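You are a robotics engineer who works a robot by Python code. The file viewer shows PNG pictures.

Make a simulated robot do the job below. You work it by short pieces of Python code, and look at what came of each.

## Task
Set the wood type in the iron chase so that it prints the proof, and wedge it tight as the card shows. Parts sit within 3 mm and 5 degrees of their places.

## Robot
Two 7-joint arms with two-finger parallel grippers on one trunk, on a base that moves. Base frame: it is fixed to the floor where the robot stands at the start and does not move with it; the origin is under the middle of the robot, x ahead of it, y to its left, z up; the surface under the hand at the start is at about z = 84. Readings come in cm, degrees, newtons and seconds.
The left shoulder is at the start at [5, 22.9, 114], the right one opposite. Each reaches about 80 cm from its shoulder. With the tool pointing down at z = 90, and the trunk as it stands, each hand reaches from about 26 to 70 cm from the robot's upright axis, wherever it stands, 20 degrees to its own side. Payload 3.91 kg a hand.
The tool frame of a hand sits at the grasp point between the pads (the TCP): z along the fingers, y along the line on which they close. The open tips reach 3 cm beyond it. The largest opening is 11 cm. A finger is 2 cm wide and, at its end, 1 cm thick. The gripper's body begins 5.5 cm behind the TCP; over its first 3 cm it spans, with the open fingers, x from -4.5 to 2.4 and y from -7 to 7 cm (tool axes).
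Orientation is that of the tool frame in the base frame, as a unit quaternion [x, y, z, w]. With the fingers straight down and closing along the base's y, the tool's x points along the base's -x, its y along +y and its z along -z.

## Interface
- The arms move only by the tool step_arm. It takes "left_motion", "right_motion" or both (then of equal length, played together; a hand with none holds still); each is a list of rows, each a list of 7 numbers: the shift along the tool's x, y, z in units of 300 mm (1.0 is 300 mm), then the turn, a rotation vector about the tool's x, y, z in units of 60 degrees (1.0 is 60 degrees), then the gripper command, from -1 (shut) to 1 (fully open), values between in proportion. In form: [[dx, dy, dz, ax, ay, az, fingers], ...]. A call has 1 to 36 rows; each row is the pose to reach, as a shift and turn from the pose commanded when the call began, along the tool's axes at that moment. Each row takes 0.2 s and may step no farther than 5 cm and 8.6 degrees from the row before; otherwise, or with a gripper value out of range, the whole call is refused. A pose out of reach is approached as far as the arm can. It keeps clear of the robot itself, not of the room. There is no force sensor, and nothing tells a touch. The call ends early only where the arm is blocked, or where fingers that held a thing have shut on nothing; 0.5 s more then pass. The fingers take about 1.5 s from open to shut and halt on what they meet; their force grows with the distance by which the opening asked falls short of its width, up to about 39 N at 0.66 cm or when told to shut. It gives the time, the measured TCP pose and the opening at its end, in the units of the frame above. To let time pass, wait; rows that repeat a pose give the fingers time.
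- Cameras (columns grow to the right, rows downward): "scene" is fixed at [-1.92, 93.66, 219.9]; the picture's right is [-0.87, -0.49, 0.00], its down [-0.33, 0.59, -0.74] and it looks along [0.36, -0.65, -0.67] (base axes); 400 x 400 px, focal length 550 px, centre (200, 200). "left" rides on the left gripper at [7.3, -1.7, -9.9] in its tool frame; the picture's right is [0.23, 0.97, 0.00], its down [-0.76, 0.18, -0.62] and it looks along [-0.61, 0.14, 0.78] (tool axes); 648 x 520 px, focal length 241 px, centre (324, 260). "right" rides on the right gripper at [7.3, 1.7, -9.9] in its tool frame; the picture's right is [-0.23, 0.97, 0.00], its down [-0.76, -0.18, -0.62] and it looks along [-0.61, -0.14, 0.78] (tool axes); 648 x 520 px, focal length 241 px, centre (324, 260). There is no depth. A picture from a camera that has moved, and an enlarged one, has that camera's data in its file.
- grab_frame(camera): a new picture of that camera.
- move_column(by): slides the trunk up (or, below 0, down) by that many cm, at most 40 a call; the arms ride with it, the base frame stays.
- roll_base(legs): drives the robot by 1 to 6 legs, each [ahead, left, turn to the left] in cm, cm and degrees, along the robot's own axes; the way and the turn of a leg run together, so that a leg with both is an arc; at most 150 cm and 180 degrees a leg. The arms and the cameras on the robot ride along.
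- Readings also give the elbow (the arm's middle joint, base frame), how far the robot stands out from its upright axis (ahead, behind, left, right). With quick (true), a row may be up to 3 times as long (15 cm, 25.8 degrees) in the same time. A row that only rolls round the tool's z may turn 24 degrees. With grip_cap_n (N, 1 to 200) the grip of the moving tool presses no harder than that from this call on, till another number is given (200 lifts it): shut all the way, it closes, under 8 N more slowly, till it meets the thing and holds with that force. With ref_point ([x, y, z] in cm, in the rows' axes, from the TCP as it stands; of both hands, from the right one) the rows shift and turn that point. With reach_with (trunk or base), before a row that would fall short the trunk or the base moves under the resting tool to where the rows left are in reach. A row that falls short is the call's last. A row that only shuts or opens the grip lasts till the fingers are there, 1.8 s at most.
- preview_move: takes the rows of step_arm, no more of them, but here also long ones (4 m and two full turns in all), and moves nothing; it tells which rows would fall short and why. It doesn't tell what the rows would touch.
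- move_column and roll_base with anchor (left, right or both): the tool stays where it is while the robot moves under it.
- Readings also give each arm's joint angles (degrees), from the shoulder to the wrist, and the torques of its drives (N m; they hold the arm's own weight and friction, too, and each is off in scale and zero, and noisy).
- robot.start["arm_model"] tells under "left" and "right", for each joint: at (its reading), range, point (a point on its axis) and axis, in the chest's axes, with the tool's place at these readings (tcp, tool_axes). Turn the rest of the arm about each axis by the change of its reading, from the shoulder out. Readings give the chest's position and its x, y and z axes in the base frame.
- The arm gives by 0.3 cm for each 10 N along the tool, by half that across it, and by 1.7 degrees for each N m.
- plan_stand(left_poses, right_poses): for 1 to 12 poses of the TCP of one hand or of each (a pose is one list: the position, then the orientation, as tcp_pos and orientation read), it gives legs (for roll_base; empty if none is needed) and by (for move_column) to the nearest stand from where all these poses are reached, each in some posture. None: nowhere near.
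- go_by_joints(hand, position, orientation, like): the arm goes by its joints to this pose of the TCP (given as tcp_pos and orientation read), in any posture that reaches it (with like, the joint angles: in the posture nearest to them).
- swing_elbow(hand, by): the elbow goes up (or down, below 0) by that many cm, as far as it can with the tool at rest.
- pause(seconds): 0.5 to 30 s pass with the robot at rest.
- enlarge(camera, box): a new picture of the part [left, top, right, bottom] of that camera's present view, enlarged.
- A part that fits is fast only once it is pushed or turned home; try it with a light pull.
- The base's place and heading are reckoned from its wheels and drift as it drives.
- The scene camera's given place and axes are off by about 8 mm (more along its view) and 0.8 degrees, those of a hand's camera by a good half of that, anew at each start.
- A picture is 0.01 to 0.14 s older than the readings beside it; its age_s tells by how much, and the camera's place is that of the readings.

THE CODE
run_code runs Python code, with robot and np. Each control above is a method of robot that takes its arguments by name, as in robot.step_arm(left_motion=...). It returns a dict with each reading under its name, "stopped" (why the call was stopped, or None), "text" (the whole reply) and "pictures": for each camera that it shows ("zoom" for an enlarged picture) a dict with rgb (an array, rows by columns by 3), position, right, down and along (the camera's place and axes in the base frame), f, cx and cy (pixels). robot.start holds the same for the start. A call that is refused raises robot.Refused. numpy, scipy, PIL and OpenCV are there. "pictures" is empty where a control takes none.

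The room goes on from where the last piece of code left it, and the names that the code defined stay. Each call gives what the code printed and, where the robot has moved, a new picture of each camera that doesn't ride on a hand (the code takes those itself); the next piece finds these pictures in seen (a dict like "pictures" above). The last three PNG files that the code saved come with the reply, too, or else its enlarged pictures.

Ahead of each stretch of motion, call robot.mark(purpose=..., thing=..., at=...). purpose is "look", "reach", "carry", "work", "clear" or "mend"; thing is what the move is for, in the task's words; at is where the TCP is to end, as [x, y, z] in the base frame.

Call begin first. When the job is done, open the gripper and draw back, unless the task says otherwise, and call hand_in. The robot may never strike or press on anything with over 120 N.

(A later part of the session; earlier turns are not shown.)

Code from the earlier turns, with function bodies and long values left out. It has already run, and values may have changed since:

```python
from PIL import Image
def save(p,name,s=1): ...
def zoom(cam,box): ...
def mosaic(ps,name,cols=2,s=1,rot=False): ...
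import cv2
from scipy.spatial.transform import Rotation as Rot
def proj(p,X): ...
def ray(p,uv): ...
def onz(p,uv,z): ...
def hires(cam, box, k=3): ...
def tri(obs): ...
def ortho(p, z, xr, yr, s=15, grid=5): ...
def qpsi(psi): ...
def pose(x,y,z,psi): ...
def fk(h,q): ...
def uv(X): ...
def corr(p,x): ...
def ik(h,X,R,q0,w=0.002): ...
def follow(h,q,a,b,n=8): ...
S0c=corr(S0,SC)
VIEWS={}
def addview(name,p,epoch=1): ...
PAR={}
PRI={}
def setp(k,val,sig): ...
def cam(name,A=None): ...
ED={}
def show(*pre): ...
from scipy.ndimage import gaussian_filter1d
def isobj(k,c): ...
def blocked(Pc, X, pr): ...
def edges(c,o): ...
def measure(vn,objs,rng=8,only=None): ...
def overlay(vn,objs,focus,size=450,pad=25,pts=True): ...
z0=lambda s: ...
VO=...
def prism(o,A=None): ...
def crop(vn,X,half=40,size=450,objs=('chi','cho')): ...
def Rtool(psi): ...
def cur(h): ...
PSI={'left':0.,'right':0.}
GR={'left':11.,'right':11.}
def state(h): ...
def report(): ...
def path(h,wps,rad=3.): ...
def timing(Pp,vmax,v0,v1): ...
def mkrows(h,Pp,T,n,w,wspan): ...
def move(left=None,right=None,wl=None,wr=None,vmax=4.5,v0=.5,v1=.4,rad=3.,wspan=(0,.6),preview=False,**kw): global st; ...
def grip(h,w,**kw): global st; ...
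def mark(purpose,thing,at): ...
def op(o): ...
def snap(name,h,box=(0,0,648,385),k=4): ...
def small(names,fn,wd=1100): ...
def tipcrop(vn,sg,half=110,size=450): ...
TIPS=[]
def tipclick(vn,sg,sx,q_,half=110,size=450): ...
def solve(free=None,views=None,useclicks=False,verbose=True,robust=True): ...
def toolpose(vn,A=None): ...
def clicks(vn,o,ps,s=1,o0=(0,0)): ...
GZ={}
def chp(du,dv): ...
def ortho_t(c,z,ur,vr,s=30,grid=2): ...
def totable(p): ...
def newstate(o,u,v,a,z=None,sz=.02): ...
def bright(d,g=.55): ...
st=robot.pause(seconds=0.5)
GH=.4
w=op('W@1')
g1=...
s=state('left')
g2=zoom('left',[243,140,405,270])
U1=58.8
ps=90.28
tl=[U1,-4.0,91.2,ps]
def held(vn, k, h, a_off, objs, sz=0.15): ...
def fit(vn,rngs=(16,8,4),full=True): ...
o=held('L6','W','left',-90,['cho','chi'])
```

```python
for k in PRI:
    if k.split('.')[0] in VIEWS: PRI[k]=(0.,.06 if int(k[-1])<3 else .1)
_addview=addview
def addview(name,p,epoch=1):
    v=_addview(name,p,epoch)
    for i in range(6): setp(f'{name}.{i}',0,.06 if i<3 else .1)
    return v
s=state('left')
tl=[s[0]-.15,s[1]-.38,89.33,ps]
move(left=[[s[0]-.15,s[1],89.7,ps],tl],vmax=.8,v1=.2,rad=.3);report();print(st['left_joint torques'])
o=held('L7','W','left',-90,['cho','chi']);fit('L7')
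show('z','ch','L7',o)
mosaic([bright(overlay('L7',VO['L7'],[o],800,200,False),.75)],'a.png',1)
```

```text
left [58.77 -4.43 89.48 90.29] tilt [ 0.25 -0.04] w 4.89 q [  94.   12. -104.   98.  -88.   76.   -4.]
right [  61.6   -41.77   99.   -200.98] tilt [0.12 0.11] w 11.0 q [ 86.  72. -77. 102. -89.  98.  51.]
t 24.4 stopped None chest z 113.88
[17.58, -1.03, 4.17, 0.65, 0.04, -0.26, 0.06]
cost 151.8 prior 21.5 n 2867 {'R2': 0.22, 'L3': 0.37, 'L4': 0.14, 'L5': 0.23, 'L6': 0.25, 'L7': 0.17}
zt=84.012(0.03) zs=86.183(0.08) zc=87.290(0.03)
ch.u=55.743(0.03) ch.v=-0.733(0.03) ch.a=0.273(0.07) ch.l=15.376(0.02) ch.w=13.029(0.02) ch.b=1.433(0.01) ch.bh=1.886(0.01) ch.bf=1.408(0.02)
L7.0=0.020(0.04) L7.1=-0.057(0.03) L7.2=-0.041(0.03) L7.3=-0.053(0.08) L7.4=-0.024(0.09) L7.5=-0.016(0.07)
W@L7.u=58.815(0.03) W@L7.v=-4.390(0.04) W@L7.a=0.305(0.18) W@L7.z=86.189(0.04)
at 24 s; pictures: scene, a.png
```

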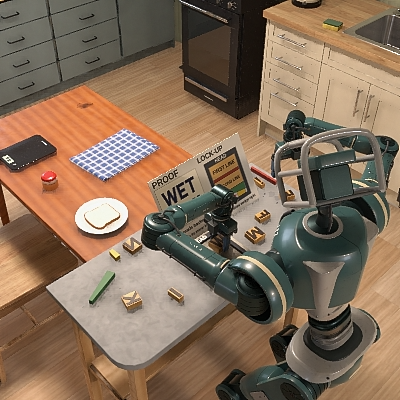

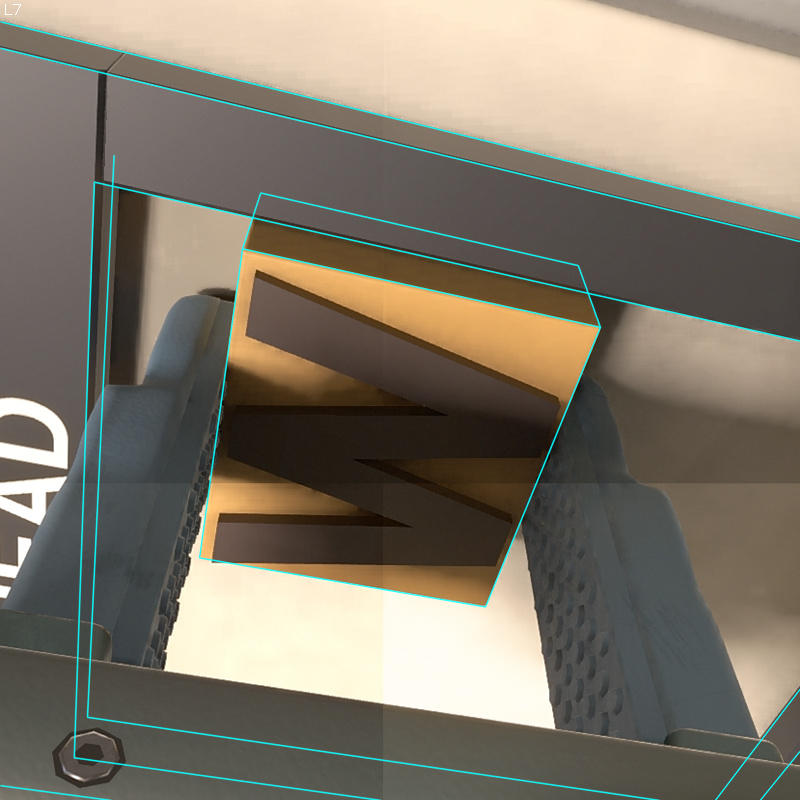

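```python
print('card BL',onz(cam('L2'),np.array([400,162])*2,84.15),onz(cam('L4'),np.array([587,399])*1.728,84.15),'BR',onz(cam('R2'),np.array([463,1087-770])*2,84.15))
for z in(106,107,108): print(z,onz(cam('L1'),np.array([925,770])*1.62,z),onz(cam('L1'),np.array([0,628])*1.62,z))
im_=S0c['rgb'].copy();p0=np.array([35.35,-32.6,109.66]);R0_=qpsi(0).as_matrix()
def box(x0,x1,y0,y1,zs_,col):
    for z in zs_:
        pp=proj(S0c,np.array([p0+R0_@[x,y,z] for x,y in((x0,y0),(x0,y1),(x1,y1),(x1,y0))])).astype(np.int32);cv2.polylines(im_,[pp],True,col,1,cv2.LINE_AA)
box(-4.5,2.4,-7,7,(-5.5,),(0,255,255));box(-3,3,-7,7,(-11,),(255,255,0));box(-1,1,5.5,6.5,(3,),(255,0,0));box(7.3,10.8,-.7,4.4,(-10.4,),(255,0,255))
Image.fromarray(im_[0:560,1180:1590]).resize((615,840)).save('a.png')
n=op('N@0');s=state('left');e=op('E@0')
wl_=[[s[0],s[1],95,s[3]],[64,18.5,98,40],[n[0],n[1]+.3,96,n[2]]];wr_=[[e[0],e[1],91,e[2]-90]]
move(left=wl_,right=wr_,preview=True)
```

```text
card BL [67.866  7.284 84.15 ] [67.892  7.359 84.15 ] BR [ 67.927 -34.549  84.15 ]
106 [ 81.925   7.974 106.   ] [ 82.113 -36.009 106.   ]
107 [ 80.814   7.376 107.   ] [ 80.993 -34.553 107.   ]
108 [ 79.702   6.778 108.   ] [ 79.872 -33.097 108.   ]
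16 rows: every row is in reach
at 24 s; pictures: scene, a.png
```

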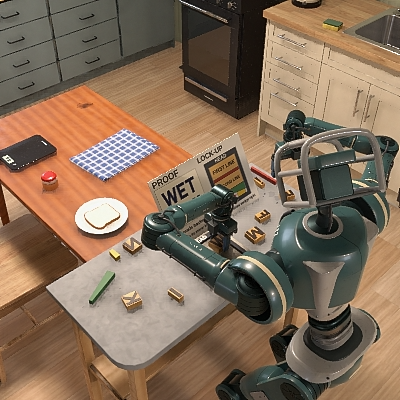

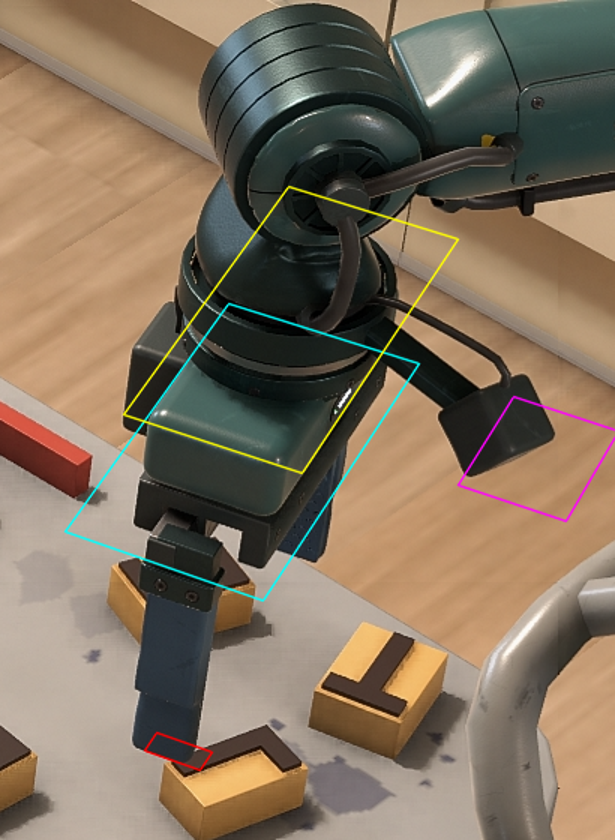

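```python
def Rtool(psi,phi=0.): return qpsi(psi).as_matrix()@cv2.Rodrigues(np.array([0,np.radians(phi),0]))[0]
def state(h):
    p,R=cur(h);a=np.degrees(np.arctan2(-R[0,1],R[1,1]));a=PSI[h]+(a-PSI[h]+180)%360-180
    M=Rtool(a).T@R
    return np.r_[p,a,np.degrees(np.arctan2(M[0,2],M[2,2]))]
_path=path
def path(h,wps,rad=3.): return _path(h,[list(w)+[0]*(5-len(w)) for w in wps],rad)
def timing(Pp,vmax,v0,v1):
    dd=np.diff(Pp,axis=0);ds=np.maximum(np.linalg.norm(dd[:,:3],axis=1),np.hypot(dd[:,3],dd[:,4])*4.5/8.0)+1e-9
    s=np.cumsum(ds)-ds/2;Ls=ds.sum();acc=1.0
    v=np.minimum(vmax,np.minimum(np.sqrt(v0**2+2*acc*s),np.sqrt(v1**2+2*acc*.7*(Ls-s))))
    return np.r_[0,np.cumsum(ds/v)]
def mkrows(h,Pp,T,n,w,wspan):
    p,R=cur(h);R0=Rtool(*state(h)[3:]);tilt=Rot.from_matrix(R.T@R0).as_rotvec();rows=[]
    for k in range(1,n+1):
        c=np.array([np.interp(T[-1]*k/n,T,Pp[:,i]) for i in range(5)])
        Rr=Rot.from_rotvec(tilt*k/n)*Rot.from_matrix(R0.T@Rtool(c[3],c[4]))
        fr=np.clip((k/n-wspan[0])/(wspan[1]-wspan[0]),0,1);g=GR[h] if w is None else GR[h]+(w-GR[h])*fr
        rows.append([float(a) for a in (*(R.T@(c[:3]-p)/30),*(np.degrees(Rr.as_rotvec())/60),np.clip(2*g/11-1,-1,1))])
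    return rows
def report(*hs):
    for h in hs or('left','right'):
        print(h,state(h).round(2),'roll',np.degrees(cur(h)[1][2,1]).round(2),'w',st[h+'_width'],'q',np.round(st[h+'_joint angles']),'t',st['time_s'],st['stopped'])
s=state('left')
mark('clear','wood type W',[54,26,97]);grip('left',5.6);report('left')
mark('reach','wood type E',[e[0],e[1],90.5])
move(left=[[s[0],s[1],95.5,s[3]],[54,26,97,96]],right=[[e[0],e[1],90.5,e[2]-90]],wl=7,wr=7,wspan=(.35,.9));report()
snap('R3','right');VO['R3']=z0('E T');fit('R3')
snap('L8','left');VO['L8']=z0('I K');fit('L8')
show('right','R3','E','T','I','K')
mosaic([overlay('R3',VO['R3'],['E@0'],500,200)],'a.png',1)
```

```text
left [58.76 -4.63 89.45 90.29  0.04] roll -0.25 w 5.56 q [  94.   12. -104.   98.  -88.   76.   -4.] t 25.0 None
left [54.05 26.28 96.67 95.77  0.18] roll 0.14 w 6.89 q [ 107.   73. -105.  126.  -85.   88.  -32.] t 28.1 None
right [  60.94  -42.03   90.48 -201.2     0.18] roll -0.18 w 7.08 q [ 76.  73. -81. 103. -95.  86.  51.] t 28.1 None
cost 155.6 prior 21.8 n 2943 {'L3': 0.35, 'L4': 0.15, 'L5': 0.23, 'L6': 0.25, 'L7': 0.18, 'R3': 0.26}
cost 162.1 prior 22.0 n 3020 {'L4': 0.15, 'L5': 0.22, 'L6': 0.25, 'L7': 0.19, 'R3': 0.26, 'L8': 0.3}
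right.0=-0.202(0.03) right.1=-0.345(0.04) right.2=-0.608(0.05) right.3=0.024(0.07) right.4=-0.202(0.07) right.5=-0.360(0.07)
R3.0=0.026(0.04) R3.1=0.017(0.04) R3.2=0.001(0.04) R3.3=-0.007(0.09) R3.4=-0.037(0.08) R3.5=-0.016(0.08)
E@0.u=60.950(0.04) E@0.v=-42.024(0.04) E@0.a=-110.860(0.15) E.w=3.387(0.01)
T@0.u=51.584(0.04) T@0.v=-43.369(0.04) T@0.a=105.614(0.18) T.w=3.777(0.01)
I@0.u=53.707(0.03) I@0.v=19.558(0.04) I@0.a=5.787(0.11) I.w=1.982(0.01)
K@0.u=61.230(0.04) K@0.v=30.875(0.05) K@0.a=-102.780(0.16) K.w=4.383(0.01)
at 28 s; pictures: scene, a.png
```

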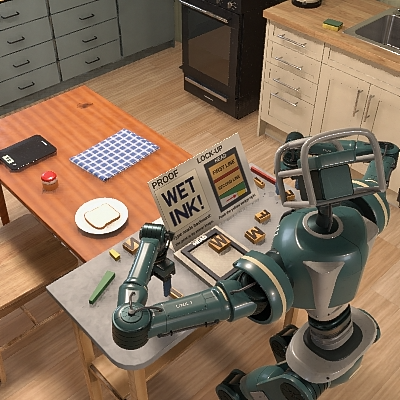

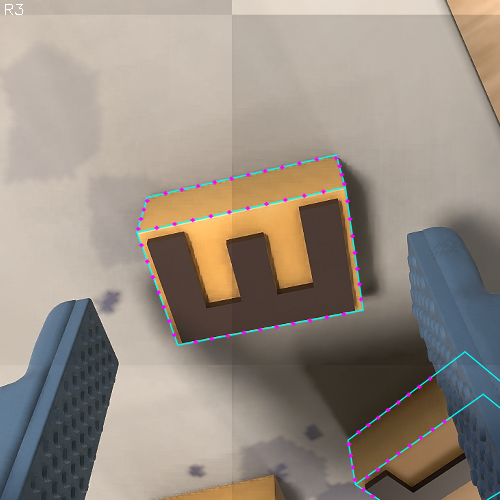

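```python
def pick(h,k,tgt,thing,wexp):
    mark('reach',thing,tgt);move(**{h:[tgt]},vmax=2);grip(h,0,grip_cap_n=200);report(h)
    GZ[k]=state(h)[2]-PAR['zt']
    ok=abs(st[h+'_width']-wexp)<.35;print('held' if ok else 'NOT HELD',GZ[k]);return ok
e=op('E@0')
if pick('right','E',[e[0],e[1],87.4,e[2]-90],'wood type E',4.9):
    s=state('right');mark('carry','wood type E',[U1,.06,89.55])
    move(right=[[s[0],s[1],94.5,s[3]],[U1,.6,95,ps-180],[U1,.6,92.1,ps-180]]);report('right')
    newstate('W@2',58.8,-4.4,.3)
    o=held('R4','E','right',90,['cho','chi','W@2']);fit('R4');show('z','R4','W@2',o)
    mosaic([bright(overlay('R4',VO['R4'],[o,'W@2'],800,250,False),.75)],'a.png',1)
```

```text
right [  60.86  -42.09   87.23 -200.47   -0.18] roll 0.55 w 4.9 q [ 73.  72. -83. 102. -97.  82.  50.] t 30.2 None
held 3.2188576629447283
right [ 58.95   0.57  92.51 -89.71   0.16] roll -0.02 w 4.9 q [ 83.   9. -86.  94. -96.  93.  -6.] t 34.6 None
cost 175.7 prior 26.2 n 3135 {'L5': 0.22, 'L6': 0.24, 'L7': 0.16, 'R3': 0.25, 'L8': 0.3, 'R4': 0.23}
zt=84.009(0.03) zs=86.207(0.05) zc=87.286(0.03)
R4.0=-0.065(0.04) R4.1=-0.009(0.04) R4.2=0.060(0.03) R4.3=-0.119(0.07) R4.4=0.053(0.08) R4.5=-0.047(0.07)
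W@2.u=58.826(0.03) W@2.v=-4.353(0.06) W@2.a=0.381(0.45)
E@R4.u=58.862(0.03) E@R4.v=0.620(0.04) E@R4.a=-6.699(0.49) E@R4.z=89.223(0.05)
at 35 s; pictures: scene, a.png
```

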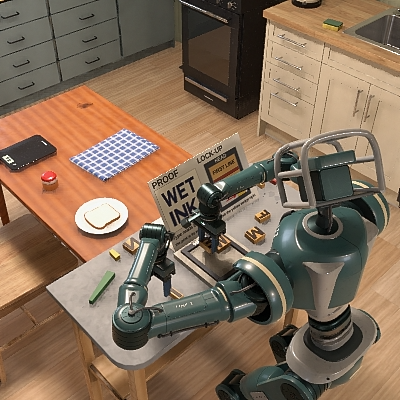

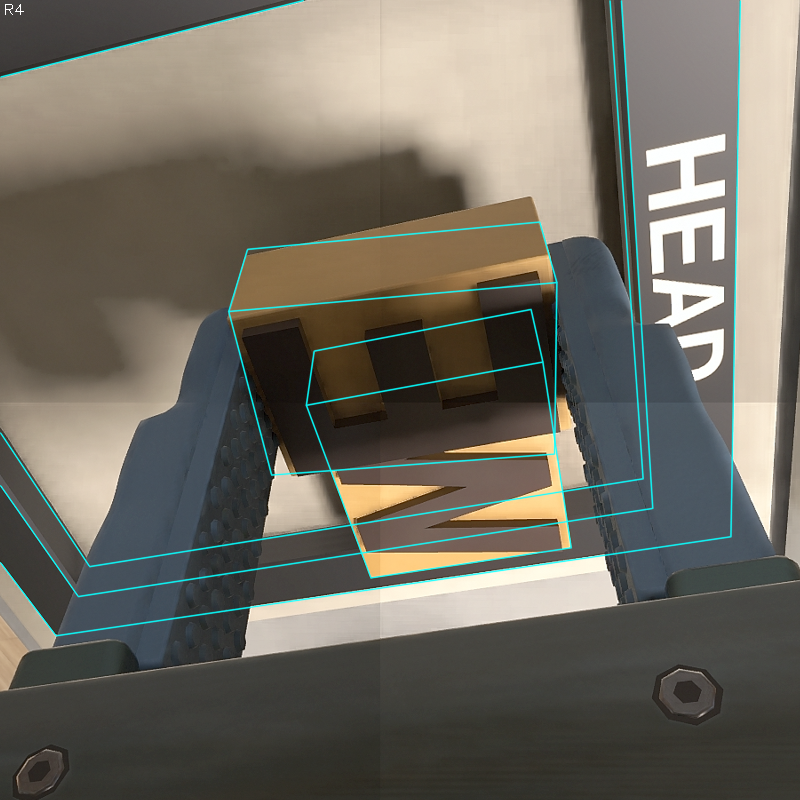

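```python
def measure(vn,objs,rng=8,only=None):
    c=cam(vn);img=c['rgb'];H,W=img.shape[:2];ci=prism('chi');co=prism('cho')
    occ={}
    for o2 in objs:
        if not o2.startswith('ch'): p2=prism(o2).copy();p2[:4,2]+=.15;occ[o2]=p2
    if 'tool' in VIEWS[vn]:
        p,R=toolpose(vn);wd=VIEWS[vn]['width']/2
        for sg in(-1,1):
            b=np.array([p+R@[x,.12+sg*y,3.1] for x,y in((1.15,wd+.13),(-1.15,wd+.13),(-1.15,wd+1.6),(1.15,wd+1.6))]);b[:,2]=b[:,2].min();occ[sg]=np.vstack([b+[0,0,9],b])
    for o in (only or objs):
        pr,E=edges(c,o);k=o.split('@')[0];out=[];cen=pr.mean(0);wood=len(k)==1
        for i,j,ty in E:
            if k.startswith('ch') and ty=='bot': continue
            Ln=np.linalg.norm(pr[i]-pr[j]);n=int(np.clip(Ln*2.2,4,16))
            ts=np.linspace(.1,.9,n)[:,None];X=pr[i]*(1-ts)+pr[j]*ts
            ok=((X-c['position'])@c['along'])>2
            for o2,p2 in occ.items():
                if o2!=o: ok&=~blocked(c['position'],X,p2)
            if '@' in o and not o.endswith('@0'):
                for a in range(4):
                    b=(a+1)%4;ok&=~blocked(c['position'],X,np.array([co[a],co[b],ci[b],ci[a],co[a+4],co[b+4],ci[b+4],ci[a+4]]))
            for x in X[ok]:
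                p=proj(c,x)
                if not(rng+6<p[0]<W-rng-6 and rng+6<p[1]<H-rng-6): continue
                tg=proj(c,x+(pr[j]-pr[i])*.01)-p;tg/=np.linalg.norm(tg);nn=np.array([tg[1],-tg[0]])
                cc=pr[:4].mean(0) if ty=='in' or k.startswith('ch') else cen
                if nn@(proj(c,x+(cc-x)*.02)-p)>0: nn=-nn
                if o=='chi': nn=-nn
                s=np.arange(-rng-4,rng+4.01,.5);g=p+s[:,None,None]*nn+np.arange(-2,3)[None,:,None]*tg-.5
                pf=cv2.remap(img,g[...,0].astype(np.float32),g[...,1].astype(np.float32),cv2.INTER_LINEAR).astype(float).mean(1)
                gr=np.linalg.norm(gaussian_filter1d(pf,1.5,axis=0,order=1),axis=1)*2
                io=isobj(k,pf);best=None;rb=(pf[:,0]+1)/(pf[:,2]+1)
                for m in range(8,len(s)-8):
                    if gr[m]<5 or gr[m]<gr[m-1] or gr[m]<=gr[m+1]: continue
                    if not io[m-5]: continue
                    oc=pf[m+6]
                    if ty=='in':
                        if not(io[m+5] and io[m+7]): continue
                    elif k.startswith('ch'):
                        if oc.sum()<pf[m-6].sum()+60: continue
                    elif (io[m+6] and not(wood and rb[m+6]<.85*rb[m-6])) or oc[2]>oc[0]*1.2: continue
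                    if wood and ty=='sil' and j<4 and oc[1]<1.13*oc[2] and oc[0]>1.15*oc[1] and oc[0]<170: continue
                    sc=min(gr[m],25)*np.exp(-(s[m]/rng)**2)
                    if best is None or sc>best[0]: best=(sc,s[m]+.25*(gr[m-1]-gr[m+1])/(gr[m-1]-2*gr[m]+gr[m+1]))
                if best: out.append([i,j,*(p+best[1]*nn)])
        ED[vn,o]=np.array(out)
INH={}
def inhand(h,k,o):
    p,R=cur(h);c=R.T@(np.r_[op(o)[:2],PAR['zt']]-p);c[1]=.05;INH[k]=c;print('in hand',c)
def heldinit(vn,k,h,a_off):
    p,R=cur(h);s=state(h);X=p+R@INH[k];o=f'{k}@{vn}'
    setp(o+'.u',X[0],.12);setp(o+'.v',X[1],.15);setp(o+'.z',X[2],.1);setp(o+'.a',s[3]+a_off,.25);return o
def held(vn,k,h,a_off,objs):
    snap(vn,h);o=heldinit(vn,k,h,a_off);VO[vn]=objs+[o];return o
INH['E']=np.array([.06,.05,3.22]);o=heldinit('R4','E','right',90)
fit('R4',(12,6,4));show('z','R4','W@2',o)
mosaic([bright(overlay('R4',VO['R4'],[o,'W@2'],600,100),.75)],'a.png',1)
```

```text
cost 173.7 prior 26.3 n 3141 {'L5': 0.23, 'L6': 0.25, 'L7': 0.17, 'R3': 0.25, 'L8': 0.31, 'R4': 0.39}
zt=84.011(0.03) zs=86.211(0.05) zc=87.291(0.03)
R4.0=-0.070(0.04) R4.1=-0.009(0.04) R4.2=0.062(0.03) R4.3=-0.134(0.07) R4.4=0.044(0.08) R4.5=-0.035(0.07)
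W@2.u=58.827(0.03) W@2.v=-4.363(0.06) W@2.a=0.408(0.52)
E@R4.u=58.998(0.03) E@R4.v=0.788(0.03) E@R4.a=0.389(0.18) E@R4.z=89.223(0.04)
at 35 s; pictures: a.png
```

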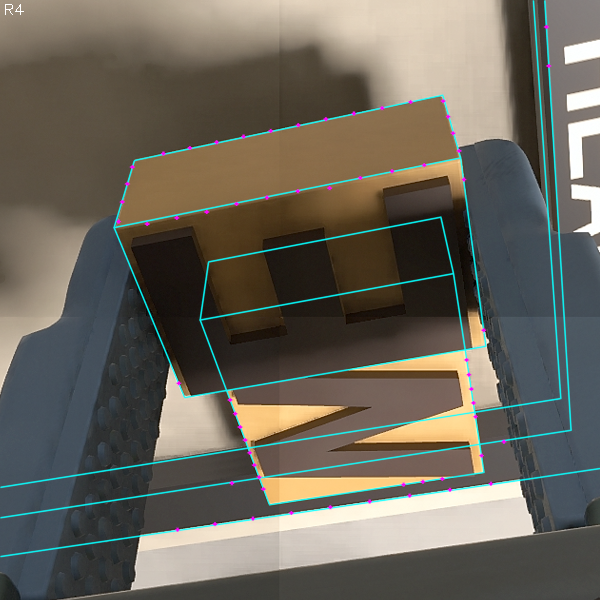

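```python
s=state('right')
tl=[s[0]-.17,s[1]-.85,s[2]-2.97,ps-180]
move(right=[[s[0]-.17,s[1]-.3,s[2]-2.6,ps-180],tl],vmax=1.2,v1=.2,rad=.4);report('right')
INH['E']=np.array([.2,.1,3.3])
newstate('W@3',58.8,-4.4,.3)
o=held('R5','E','right',90,['cho','chi','W@3']);fit('R5',(12,6,4));show('z','R5','W@3',o)
mosaic([bright(overlay('R5',VO['R5'],[o,'W@3'],600,100),.75)],'a.png',1)
```

```text
right [ 58.74   0.06  89.65 -89.55   0.6 ] roll 0.16 w 4.9 q [ 80.  11. -88.  96. -99.  90.  -6.] t 35.7 None
cost 183.6 prior 27.4 n 3252 {'L6': 0.27, 'L7': 0.14, 'R3': 0.29, 'L8': 0.32, 'R4': 0.28, 'R5': 0.27}
zt=84.011(0.03) zs=86.195(0.04) zc=87.293(0.03)
R5.0=0.009(0.03) R5.1=-0.024(0.03) R5.2=-0.028(0.03) R5.3=-0.017(0.07) R5.4=-0.001(0.08) R5.5=0.052(0.06)
W@3.u=58.816(0.03) W@3.v=-4.400(1.00) W@3.a=0.070(0.38)
E@R5.u=58.813(0.02) E@R5.v=0.148(0.03) E@R5.z=86.369(0.05) E@R5.a=0.499(0.19)
at 36 s; pictures: scene, a.png
```

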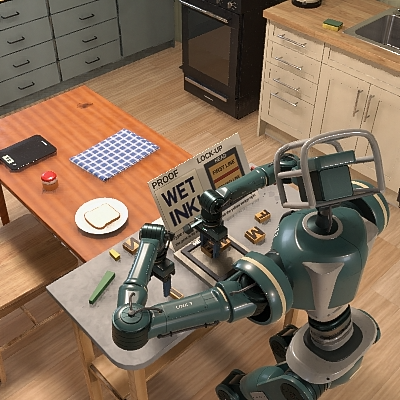

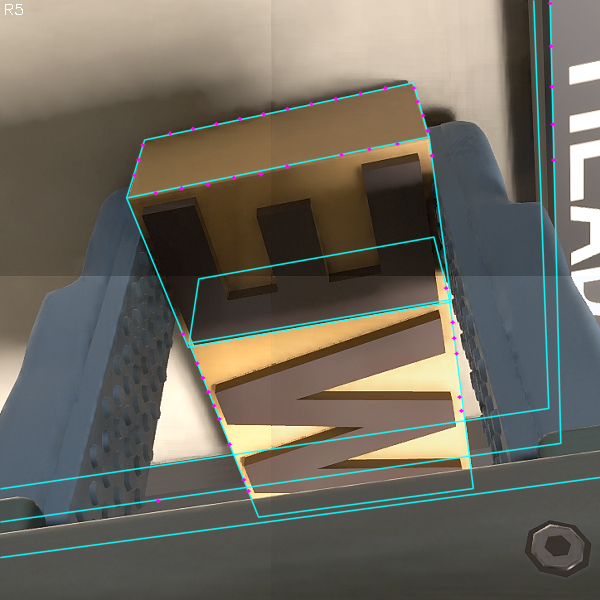

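```python
def nudge(h,du=0,dv=0,dz=0,dpsi=0,dphi=0,**kw):
    s=state(h);move(**{h:[s+[du,dv,dz,dpsi,dphi]]},vmax=kw.pop('vmax',.5),v0=.25,v1=.15,**kw)
nudge('right',0,-.05,-.2);report('right')
o=held('R6','E','right',90,['cho','chi']);fit('R6',(12,6,4));show(o)
t_=op('T@0');tr=[t_[0],t_[1],90.5,t_[2]-90]
mark('clear','wood type E',[58.8,0,95]);grip('right',5.6);s=state('right')
wr_=[[s[0],s[1],95,s[3]],[t_[0],t_[1],95,tr[3]],tr]
move(right=wr_,wr=7,preview=True)
```

```text
right [ 58.74   0.14  89.61 -89.71   0.51] roll 0.09 w 4.9 q [ 80.  11. -89.  96. -99.  90.  -6.] t 36.1 None
cost 190.9 prior 29.1 n 3350 {'L7': 0.14, 'R3': 0.29, 'L8': 0.32, 'R4': 0.22, 'R5': 0.21, 'R6': 0.23}
E@R6.u=58.799(0.02) E@R6.v=0.153(0.03) E@R6.z=86.285(0.05) E@R6.a=0.274(0.18)
20 rows: every row is in reach
at 37 s; pictures: scene, 408_zoom.png, 409_zoom.png, 410_zoom.png
```

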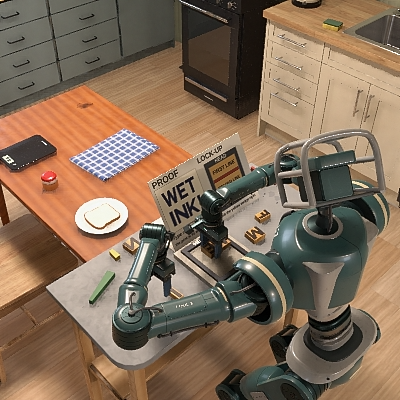

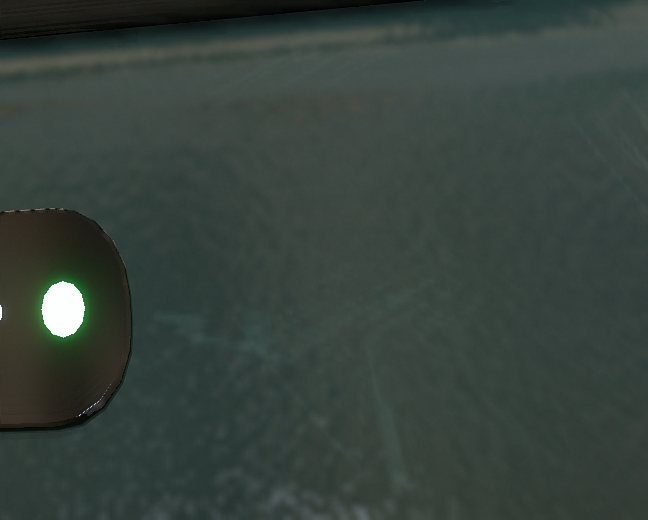

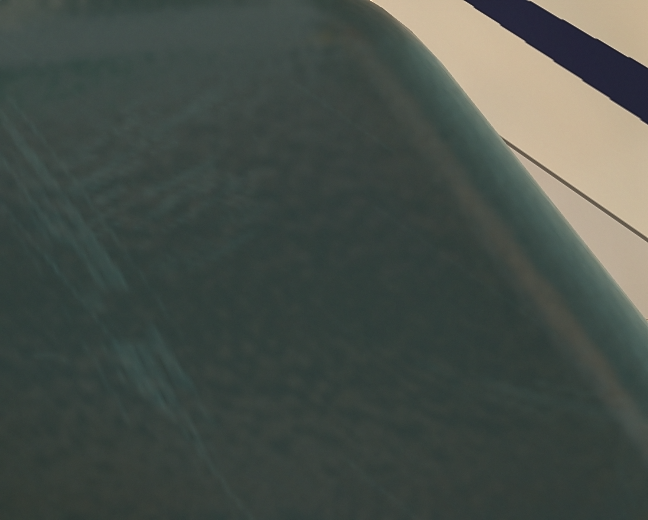

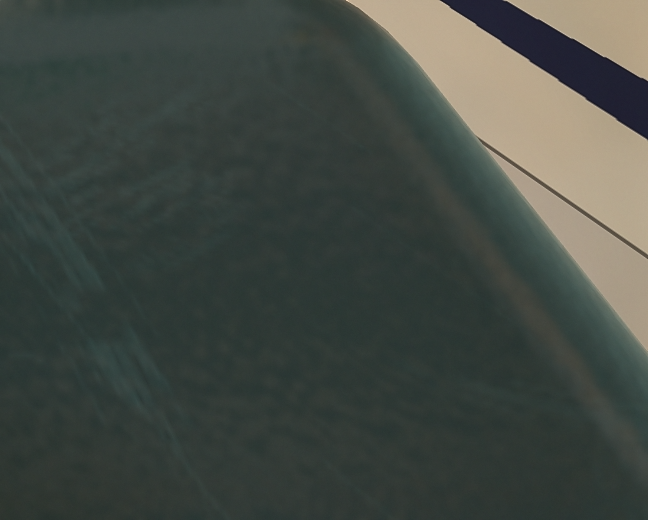

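```python
mark('reach','wood type T',[t_[0],t_[1],87.4]);move(right=wr_,wr=6.8,wspan=(.3,.8));report('right')
snap('R7','right');VO['R7']=z0('T X red F');fit('R7',(12,6,4));show('R7','T')
mosaic([overlay('R7',VO['R7'],['T@0'],500,300)],'a.png',1)
```

```text
right [ 51.39 -43.22  90.63  15.29  -0.12] roll -0.11 w 6.79 q [  75.   91.  -83.  122.  -95.   83. -164.] t 41.1 None
cost 192.1 prior 32.6 n 3426 {'R3': 0.28, 'L8': 0.33, 'R4': 0.22, 'R5': 0.21, 'R6': 0.23, 'R7': 0.19}
R7.0=-0.055(0.04) R7.1=0.063(0.04) R7.2=-0.087(0.03) R7.3=-0.007(0.07) R7.4=0.081(0.08) R7.5=0.052(0.06)
T@0.u=51.608(0.03) T@0.v=-43.380(0.03) T@0.a=105.648(0.14) T.w=3.779(0.01)
at 41 s; pictures: scene, a.png
```

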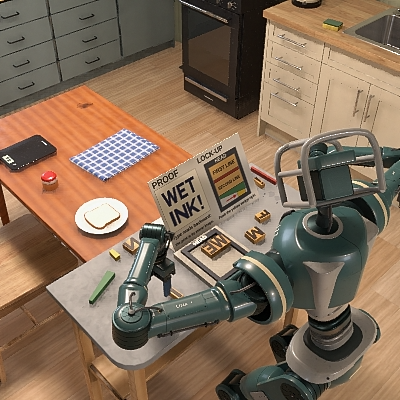

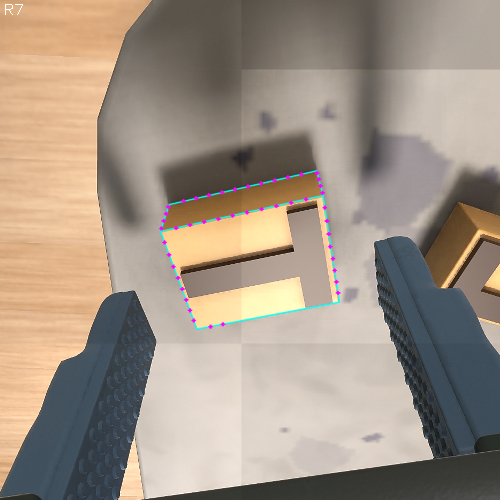

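```python
t_=op('T@0')
if pick('right','T',[t_[0],t_[1],87.45,t_[2]-90],'wood type T',4.9):
    inhand('right','T','T@0');s=state('right');mark('carry','wood type T',[U1,3.8,89.6])
    move(right=[[s[0],s[1],94.5,s[3]],[U1,4.6,95,ps-180],[U1,4.6,87.95+GZ['T'],ps-180]]);report('right')
    newstate('E@2',58.8,.15,.3)
    o=held('R8','T','right',90,['cho','chi','E@2']);fit('R8',(12,6,4));show('z','ch','R8','E@2',o)
    mosaic([bright(overlay('R8',VO['R8'],[o,'E@2'],700,150),.75)],'a.png',1)
```

```text
right [ 51.83 -43.37  87.55  15.75  -0.  ] roll -0.11 w 4.89 q [  71.   89.  -86.  120.  -98.   78. -164.] t 43.4 None
held 3.534414272441026
in hand [0.216 0.05  3.534]
right [ 58.34   4.69  91.53 -89.71  -0.16] roll 0.02 w 4.89 q [ 82.   2. -88.  88. -98.  92.  -5.] t 47.9 None
cost 198.8 prior 37.1 n 3481 {'L8': 0.34, 'R4': 0.26, 'R5': 0.22, 'R6': 0.26, 'R7': 0.19, 'R8': 0.22}
zt=84.018(0.03) zs=86.198(0.04) zc=87.301(0.03)
ch.u=55.767(0.02) ch.v=-0.736(0.02) ch.a=0.237(0.05) ch.l=15.390(0.02) ch.w=13.005(0.01) ch.b=1.449(0.00) ch.bh=1.888(0.01) ch.bf=1.379(0.01)
R8.0=-0.086(0.05) R8.1=0.048(0.03) R8.2=0.081(0.05) R8.3=-0.020(0.08) R8.4=0.147(0.08) R8.5=0.068(0.07)
E@2.u=58.637(0.04) E@2.v=0.150(1.00) E@2.a=0.174(2.34)
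T@R8.u=58.386(0.12) T@R8.v=4.992(0.04) T@R8.z=87.964(0.06) T@R8.a=0.451(0.18)
at 48 s; pictures: scene, a.png
```

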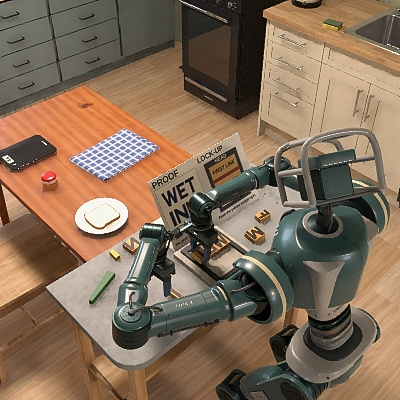

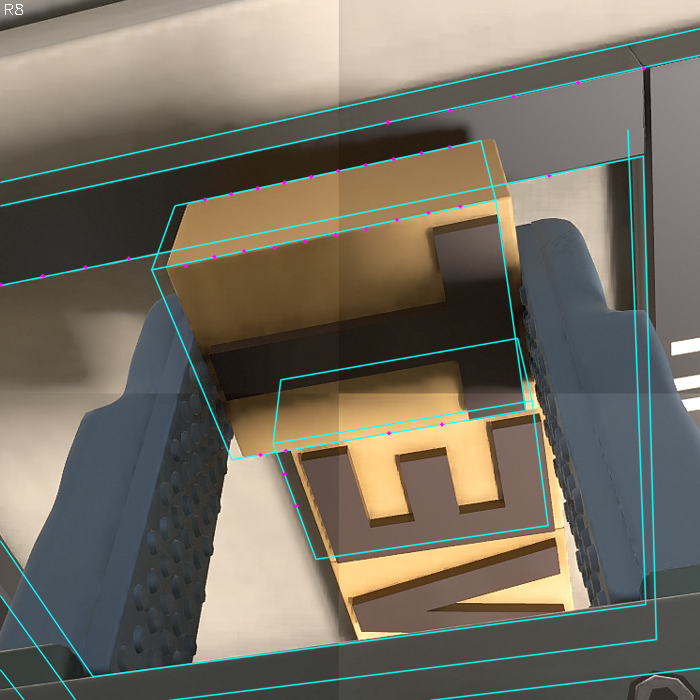

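```python
INH['T'][1]=.2;o=heldinit('R8','T','right',90);PAR[o+'.u']=58.6;newstate('E@2',58.88,.1,.3)
fit('R8',(12,6,4));show('R8','E@2',o)
mosaic([bright(overlay('R8',VO['R8'],[o,'E@2'],700,150),.75)],'a.png',1)
```

```text
cost 201.7 prior 39.5 n 3511 {'L8': 0.34, 'R4': 0.23, 'R5': 0.21, 'R6': 0.24, 'R7': 0.2, 'R8': 0.16}
R8.0=-0.161(0.04) R8.1=-0.001(0.03) R8.2=-0.016(0.03) R8.3=0.002(0.08) R8.4=0.167(0.08) R8.5=0.020(0.07)
E@2.u=58.856(0.03) E@2.v=0.100(1.00) E@2.a=0.237(0.71)
T@R8.u=58.506(0.03) T@R8.v=4.948(0.03) T@R8.z=87.865(0.04) T@R8.a=0.506(0.17)
at 48 s; pictures: a.png
```

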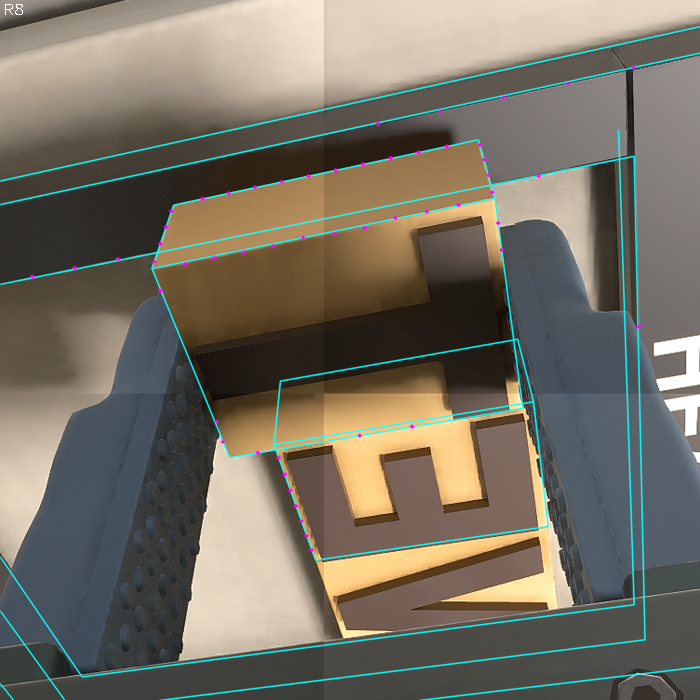

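```python
nudge('right',.25,-1.25,-.25);report('right')
INH['T']=np.array([.26,.3,3.64])
o=held('R9','T','right',90,['cho','chi']);fit('R9',(14,6,4));show('R9',o)
mosaic([bright(overlay('R9',VO['R9'],[o],500,150),.75)],'a.png',1)
```

```text
right [ 58.96   3.42  91.23 -89.71  -0.09] roll -0.07 w 4.89 q [ 82.   4. -88.  90. -98.  91.  -6.] t 48.8 None
cost 206.9 prior 44.6 n 3588 {'R4': 0.23, 'R5': 0.21, 'R6': 0.24, 'R7': 0.2, 'R8': 0.16, 'R9': 0.19}
R9.0=-0.068(0.03) R9.1=-0.018(0.03) R9.2=-0.039(0.03) R9.3=-0.001(0.08) R9.4=0.063(0.08) R9.5=-0.022(0.08)
T@R9.u=58.932(0.02) T@R9.v=3.695(0.03) T@R9.z=87.592(0.04) T@R9.a=0.446(0.17)
at 49 s; pictures: scene, a.png
```

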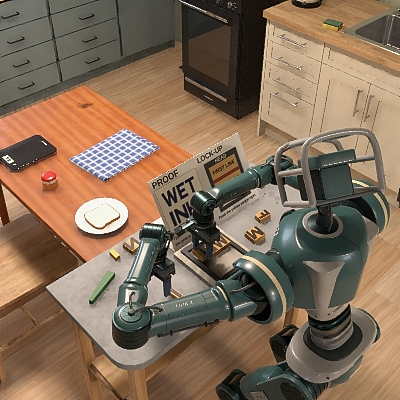

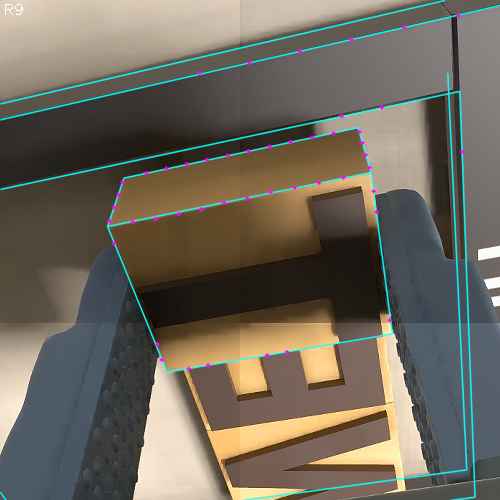

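```python
nudge('right',-.1,.07,-1.45);report('right')
o=held('R10','T','right',90,['cho','chi']);fit('R10',(14,6,4));show('R10',o)
mosaic([bright(overlay('R10',VO['R10'],[o],500,150,False),.75)],'a.png',1)
```

```text
right [ 58.85   3.39  89.76 -89.71  -0.18] roll -0.14 w 4.89 q [ 81.   4. -89.  89. -99.  90.  -6.] t 49.9 None
cost 209.4 prior 50.8 n 3632 {'R5': 0.21, 'R6': 0.23, 'R7': 0.19, 'R8': 0.16, 'R9': 0.18, 'R10': 0.22}
R10.0=-0.001(0.03) R10.1=-0.168(0.03) R10.2=-0.068(0.03) R10.3=-0.022(0.08) R10.4=-0.034(0.08) R10.5=0.019(0.07)
T@R10.u=59.145(0.12) T@R10.v=3.498(0.05) T@R10.z=86.201(0.08) T@R10.a=0.356(0.24)
at 50 s; pictures: scene, a.png
```

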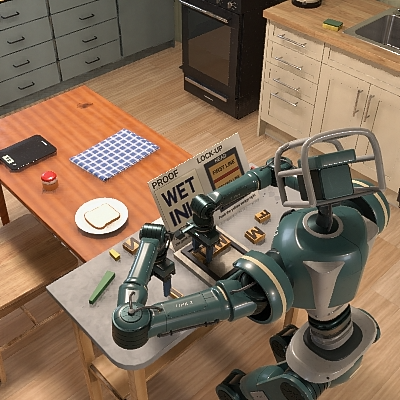

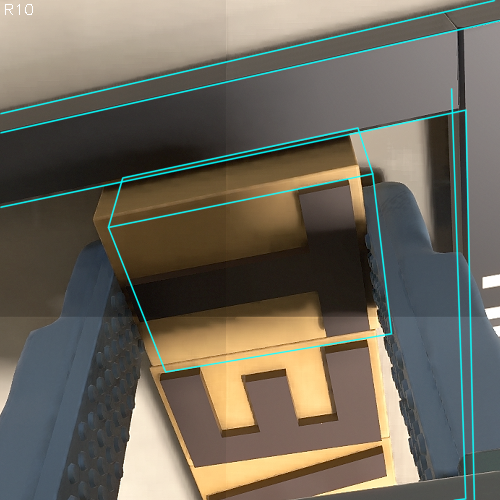

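```python
INH['T'][1]=.05;o=heldinit('R10','T','right',90)
for i in range(6): PAR[f'R10.{i}']=0
fit('R10',(12,6,4));show('R10',o)
mosaic([bright(overlay('R10',VO['R10'],[o],800,300),.75)],'a.png',1)
```

```text
cost 213.4 prior 50.8 n 3648 {'R5': 0.2, 'R6': 0.23, 'R7': 0.19, 'R8': 0.17, 'R9': 0.19, 'R10': 0.3}
R10.0=-0.001(0.03) R10.1=-0.171(0.03) R10.2=-0.069(0.03) R10.3=-0.032(0.08) R10.4=-0.035(0.08) R10.5=0.020(0.07)
T@R10.u=58.910(0.02) T@R10.v=3.692(0.03) T@R10.z=86.204(0.04) T@R10.a=0.425(0.20)
at 50 s; pictures: a.png
```

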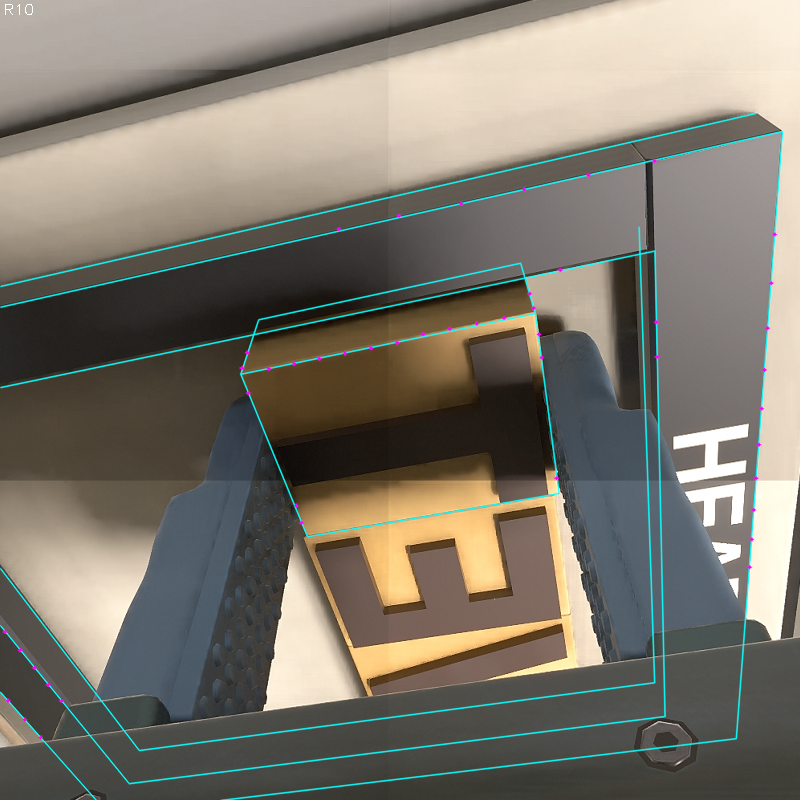

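```python
mark('clear','wood type T',[58.8,3.5,95]);grip('right',5.6);s=state('right')
r_=op('red@0');tr=[r_[0],r_[1],90.6,r_[2]-90]
mark('reach','red strip',[r_[0],r_[1],87.4])
move(right=[[s[0],s[1],96,s[3]],[63,-42.5,97,-165],[r_[0],r_[1],95,tr[3]],tr],wr=3,wspan=(.3,.8),rad=5);report('right')
snap('R11','right');VO['R11']=z0('X red');fit('R11',(14,6,4));show('R11','red','X')
mosaic([overlay('R11',VO['R11'],['red@0','X@0'],600,100)],'a.png',1)
```

```text
right [  75.31  -44.59   90.61 -178.4     0.23] roll -0.03 w 2.97 q [ 80.  48. -80.  59. -97.  89.   8.] t 55.0 None
cost 218.2 prior 51.5 n 3729 {'R6': 0.23, 'R7': 0.19, 'R8': 0.16, 'R9': 0.19, 'R10': 0.3, 'R11': 0.29}
R11.0=0.007(0.04) R11.1=-0.042(0.04) R11.2=0.014(0.03) R11.3=-0.016(0.09) R11.4=0.047(0.09) R11.5=0.002(0.08)
red@0.u=75.204(0.03) red@0.v=-44.728(0.03) red@0.a=-88.467(0.09) red.w=12.677(0.02) red.l=0.984(0.01) red.h=1.858(0.01)
X@0.u=73.249(0.03) X@0.v=-40.014(0.03) X@0.a=-6.116(0.18) X.w=1.772(0.01)
at 55 s; pictures: scene, a.png
```

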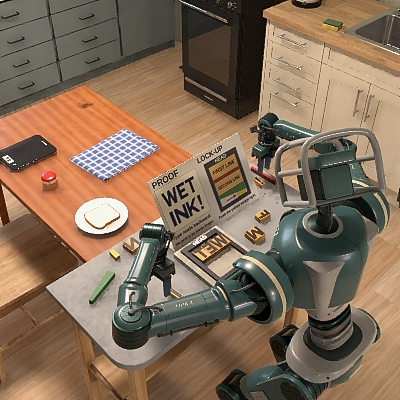

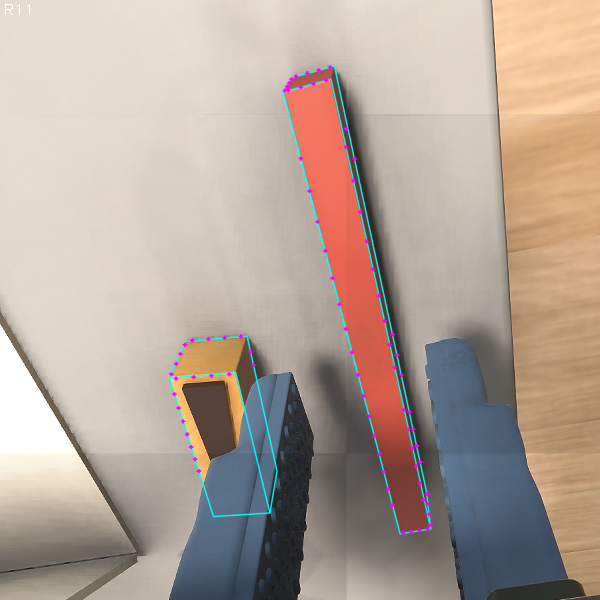

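```python
r_=op('red@0');VC=-.73;UR=53.85
if pick('right','red',[r_[0],r_[1],87.35,r_[2]-90],'red strip',.9):
    inhand('right','red','red@0');s=state('right');mark('carry','red strip',[UR,VC,89.55]);v_=VC-INH['red'][0]
    move(right=[[s[0],s[1],94.5,s[3]],[60,-43,95,-165],[UR,v_,95,ps-180],[UR,v_,88.0+GZ['red'],ps-180]],rad=5);report('right')
    o=held('R12','red','right',90,['cho','chi']);fit('R12',(16,8,4));show('R12',o,'red.')
    mosaic([bright(overlay('R12',VO['R12'],[o],800,100),.75)],'a.png',1)
```

```text
right [  75.08  -44.86   87.26 -178.4    -0.15] roll -0.21 w 0.89 q [ 76.  48. -80.  57. -97.  85.   7.] t 57.0 None
held 3.247020720856497
in hand [0.134 0.05  3.247]
right [ 53.9   -0.73  90.95 -89.87  -0.14] roll 0.18 w 0.89 q [ 80.  12. -88. 107. -99.  93.   4.] t 61.2 None
cost 226.5 prior 52.3 n 3833 {'R7': 0.19, 'R8': 0.16, 'R9': 0.18, 'R10': 0.32, 'R11': 0.28, 'R12': 0.34}
R12.0=-0.044(0.03) R12.1=-0.034(0.02) R12.2=0.043(0.02) R12.3=-0.038(0.06) R12.4=0.038(0.08) R12.5=-0.020(0.05)
red@R12.u=53.959(0.02) red@R12.v=-0.657(0.02) red@R12.z=87.722(0.08) red@R12.a=0.132(0.10)
red.w=12.677(0.02) red.l=0.984(0.01) red.h=1.862(0.01)
at 61 s; pictures: scene, a.png
```

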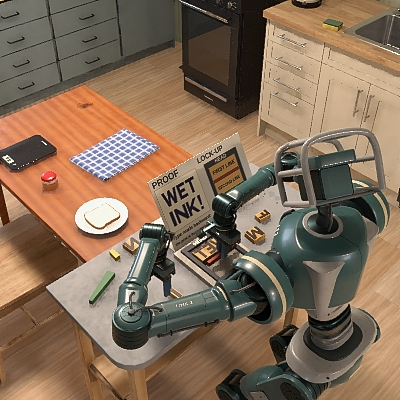

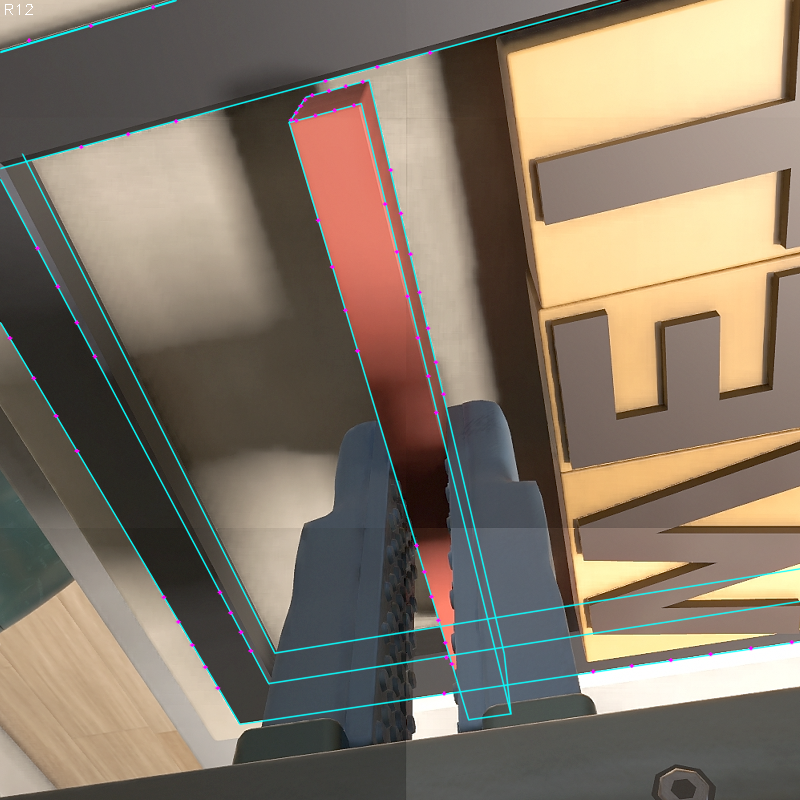

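```python
s=state('right');move(right=[s+[-.05,-.08,-.3,.1,.1],s+[-.05,-.08,-1.52,.1,.1]],vmax=.5,v0=.25,v1=.15,rad=.1);report('right')
o=held('R13','red','right',90,['cho','chi']);fit('R13',(16,8,4));show('R13',o)
mosaic([bright(overlay('R13',VO['R13'],[o],600,100,False),.75)],'a.png',1)
```

```text
right [ 53.74  -0.92  89.58 -89.87  -0.14] roll 0.18 w 0.89 q [  79.   13.  -89.  107. -101.   92.    3.] t 62.3 None
cost 236.4 prior 54.6 n 3923 {'R8': 0.16, 'R9': 0.18, 'R10': 0.31, 'R11': 0.29, 'R12': 0.33, 'R13': 0.26}
R13.0=-0.001(0.03) R13.1=-0.094(0.02) R13.2=-0.046(0.02) R13.3=0.004(0.06) R13.4=-0.006(0.08) R13.5=-0.072(0.05)
red@R13.u=53.903(0.02) red@R13.v=-0.860(0.02) red@R13.z=86.354(0.08) red@R13.a=0.139(0.10)
at 62 s; pictures: scene, a.png
```

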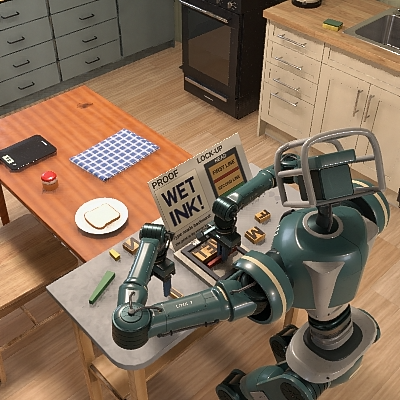

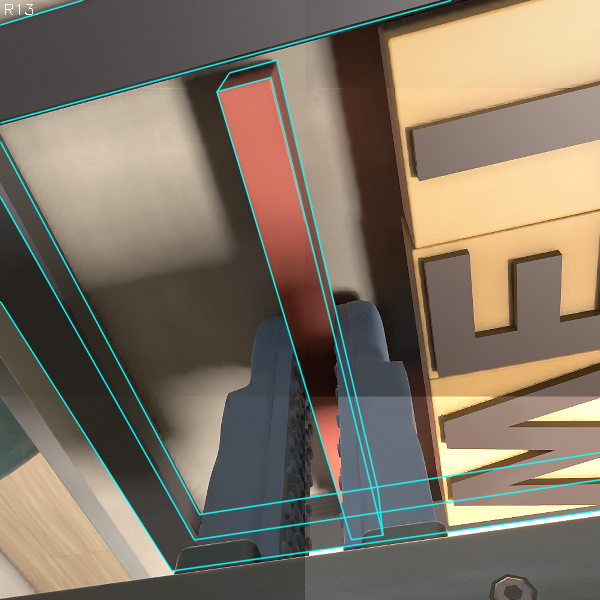

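```python
nudge('right',0,.05,-.14);grip('right',1.6);report('right');s=state('right')
mark('work','red strip and first line',[55.55,VC,89.65])
move(right=[[s[0],s[1],92.1,s[3]],[51.1,VC,92.1,ps-180],[51.1,VC,89.7,ps-180],[55.4,VC,89.7,ps-180]],vmax=.7,rad=.5,v1=.2);report('right')
snap('R14','right');newstate('red@2',57.8,VC,.2);newstate('T@2',60.75,3.7,.2);newstate('E@3',60.75,.1,.2)
VO['R14']=['cho','chi','red@2','T@2','E@3'];fit('R14',(14,6,4));show('R14','red@2','T@2','E@3')
mosaic([bright(overlay('R14',VO['R14'],['red@2','T@2'],900,200,False),.75)],'a.png',1)
```

```text
right [ 53.9   -1.01  89.59 -89.71   0.18] roll -0.44 w 1.57 q [  79.   13.  -89.  106. -101.   91.    3.] t 63.4 None
right [ 55.22  -0.69  89.71 -89.87  -0.07] roll 0.09 w 1.53 q [  80.   12.  -89.  104. -100.   91.    1.] t 67.2 None
cost 238.8 prior 56.4 n 4004 {'R9': 0.18, 'R10': 0.31, 'R11': 0.29, 'R12': 0.32, 'R13': 0.26, 'R14': 0.21}
R14.0=0.051(0.03) R14.1=-0.031(0.02) R14.2=0.059(0.02) R14.3=0.005(0.06) R14.4=-0.034(0.08) R14.5=0.075(0.05)
red@2.u=57.800(1.00) red@2.v=-0.805(0.02) red@2.a=-0.034(1.97)
T@2.u=60.714(0.02) T@2.v=3.731(0.02) T@2.a=0.198(0.18)
E@3.u=60.804(0.03) E@3.v=-0.178(0.03) E@3.a=4.220(0.54)
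at 67 s; pictures: scene, a.png
```

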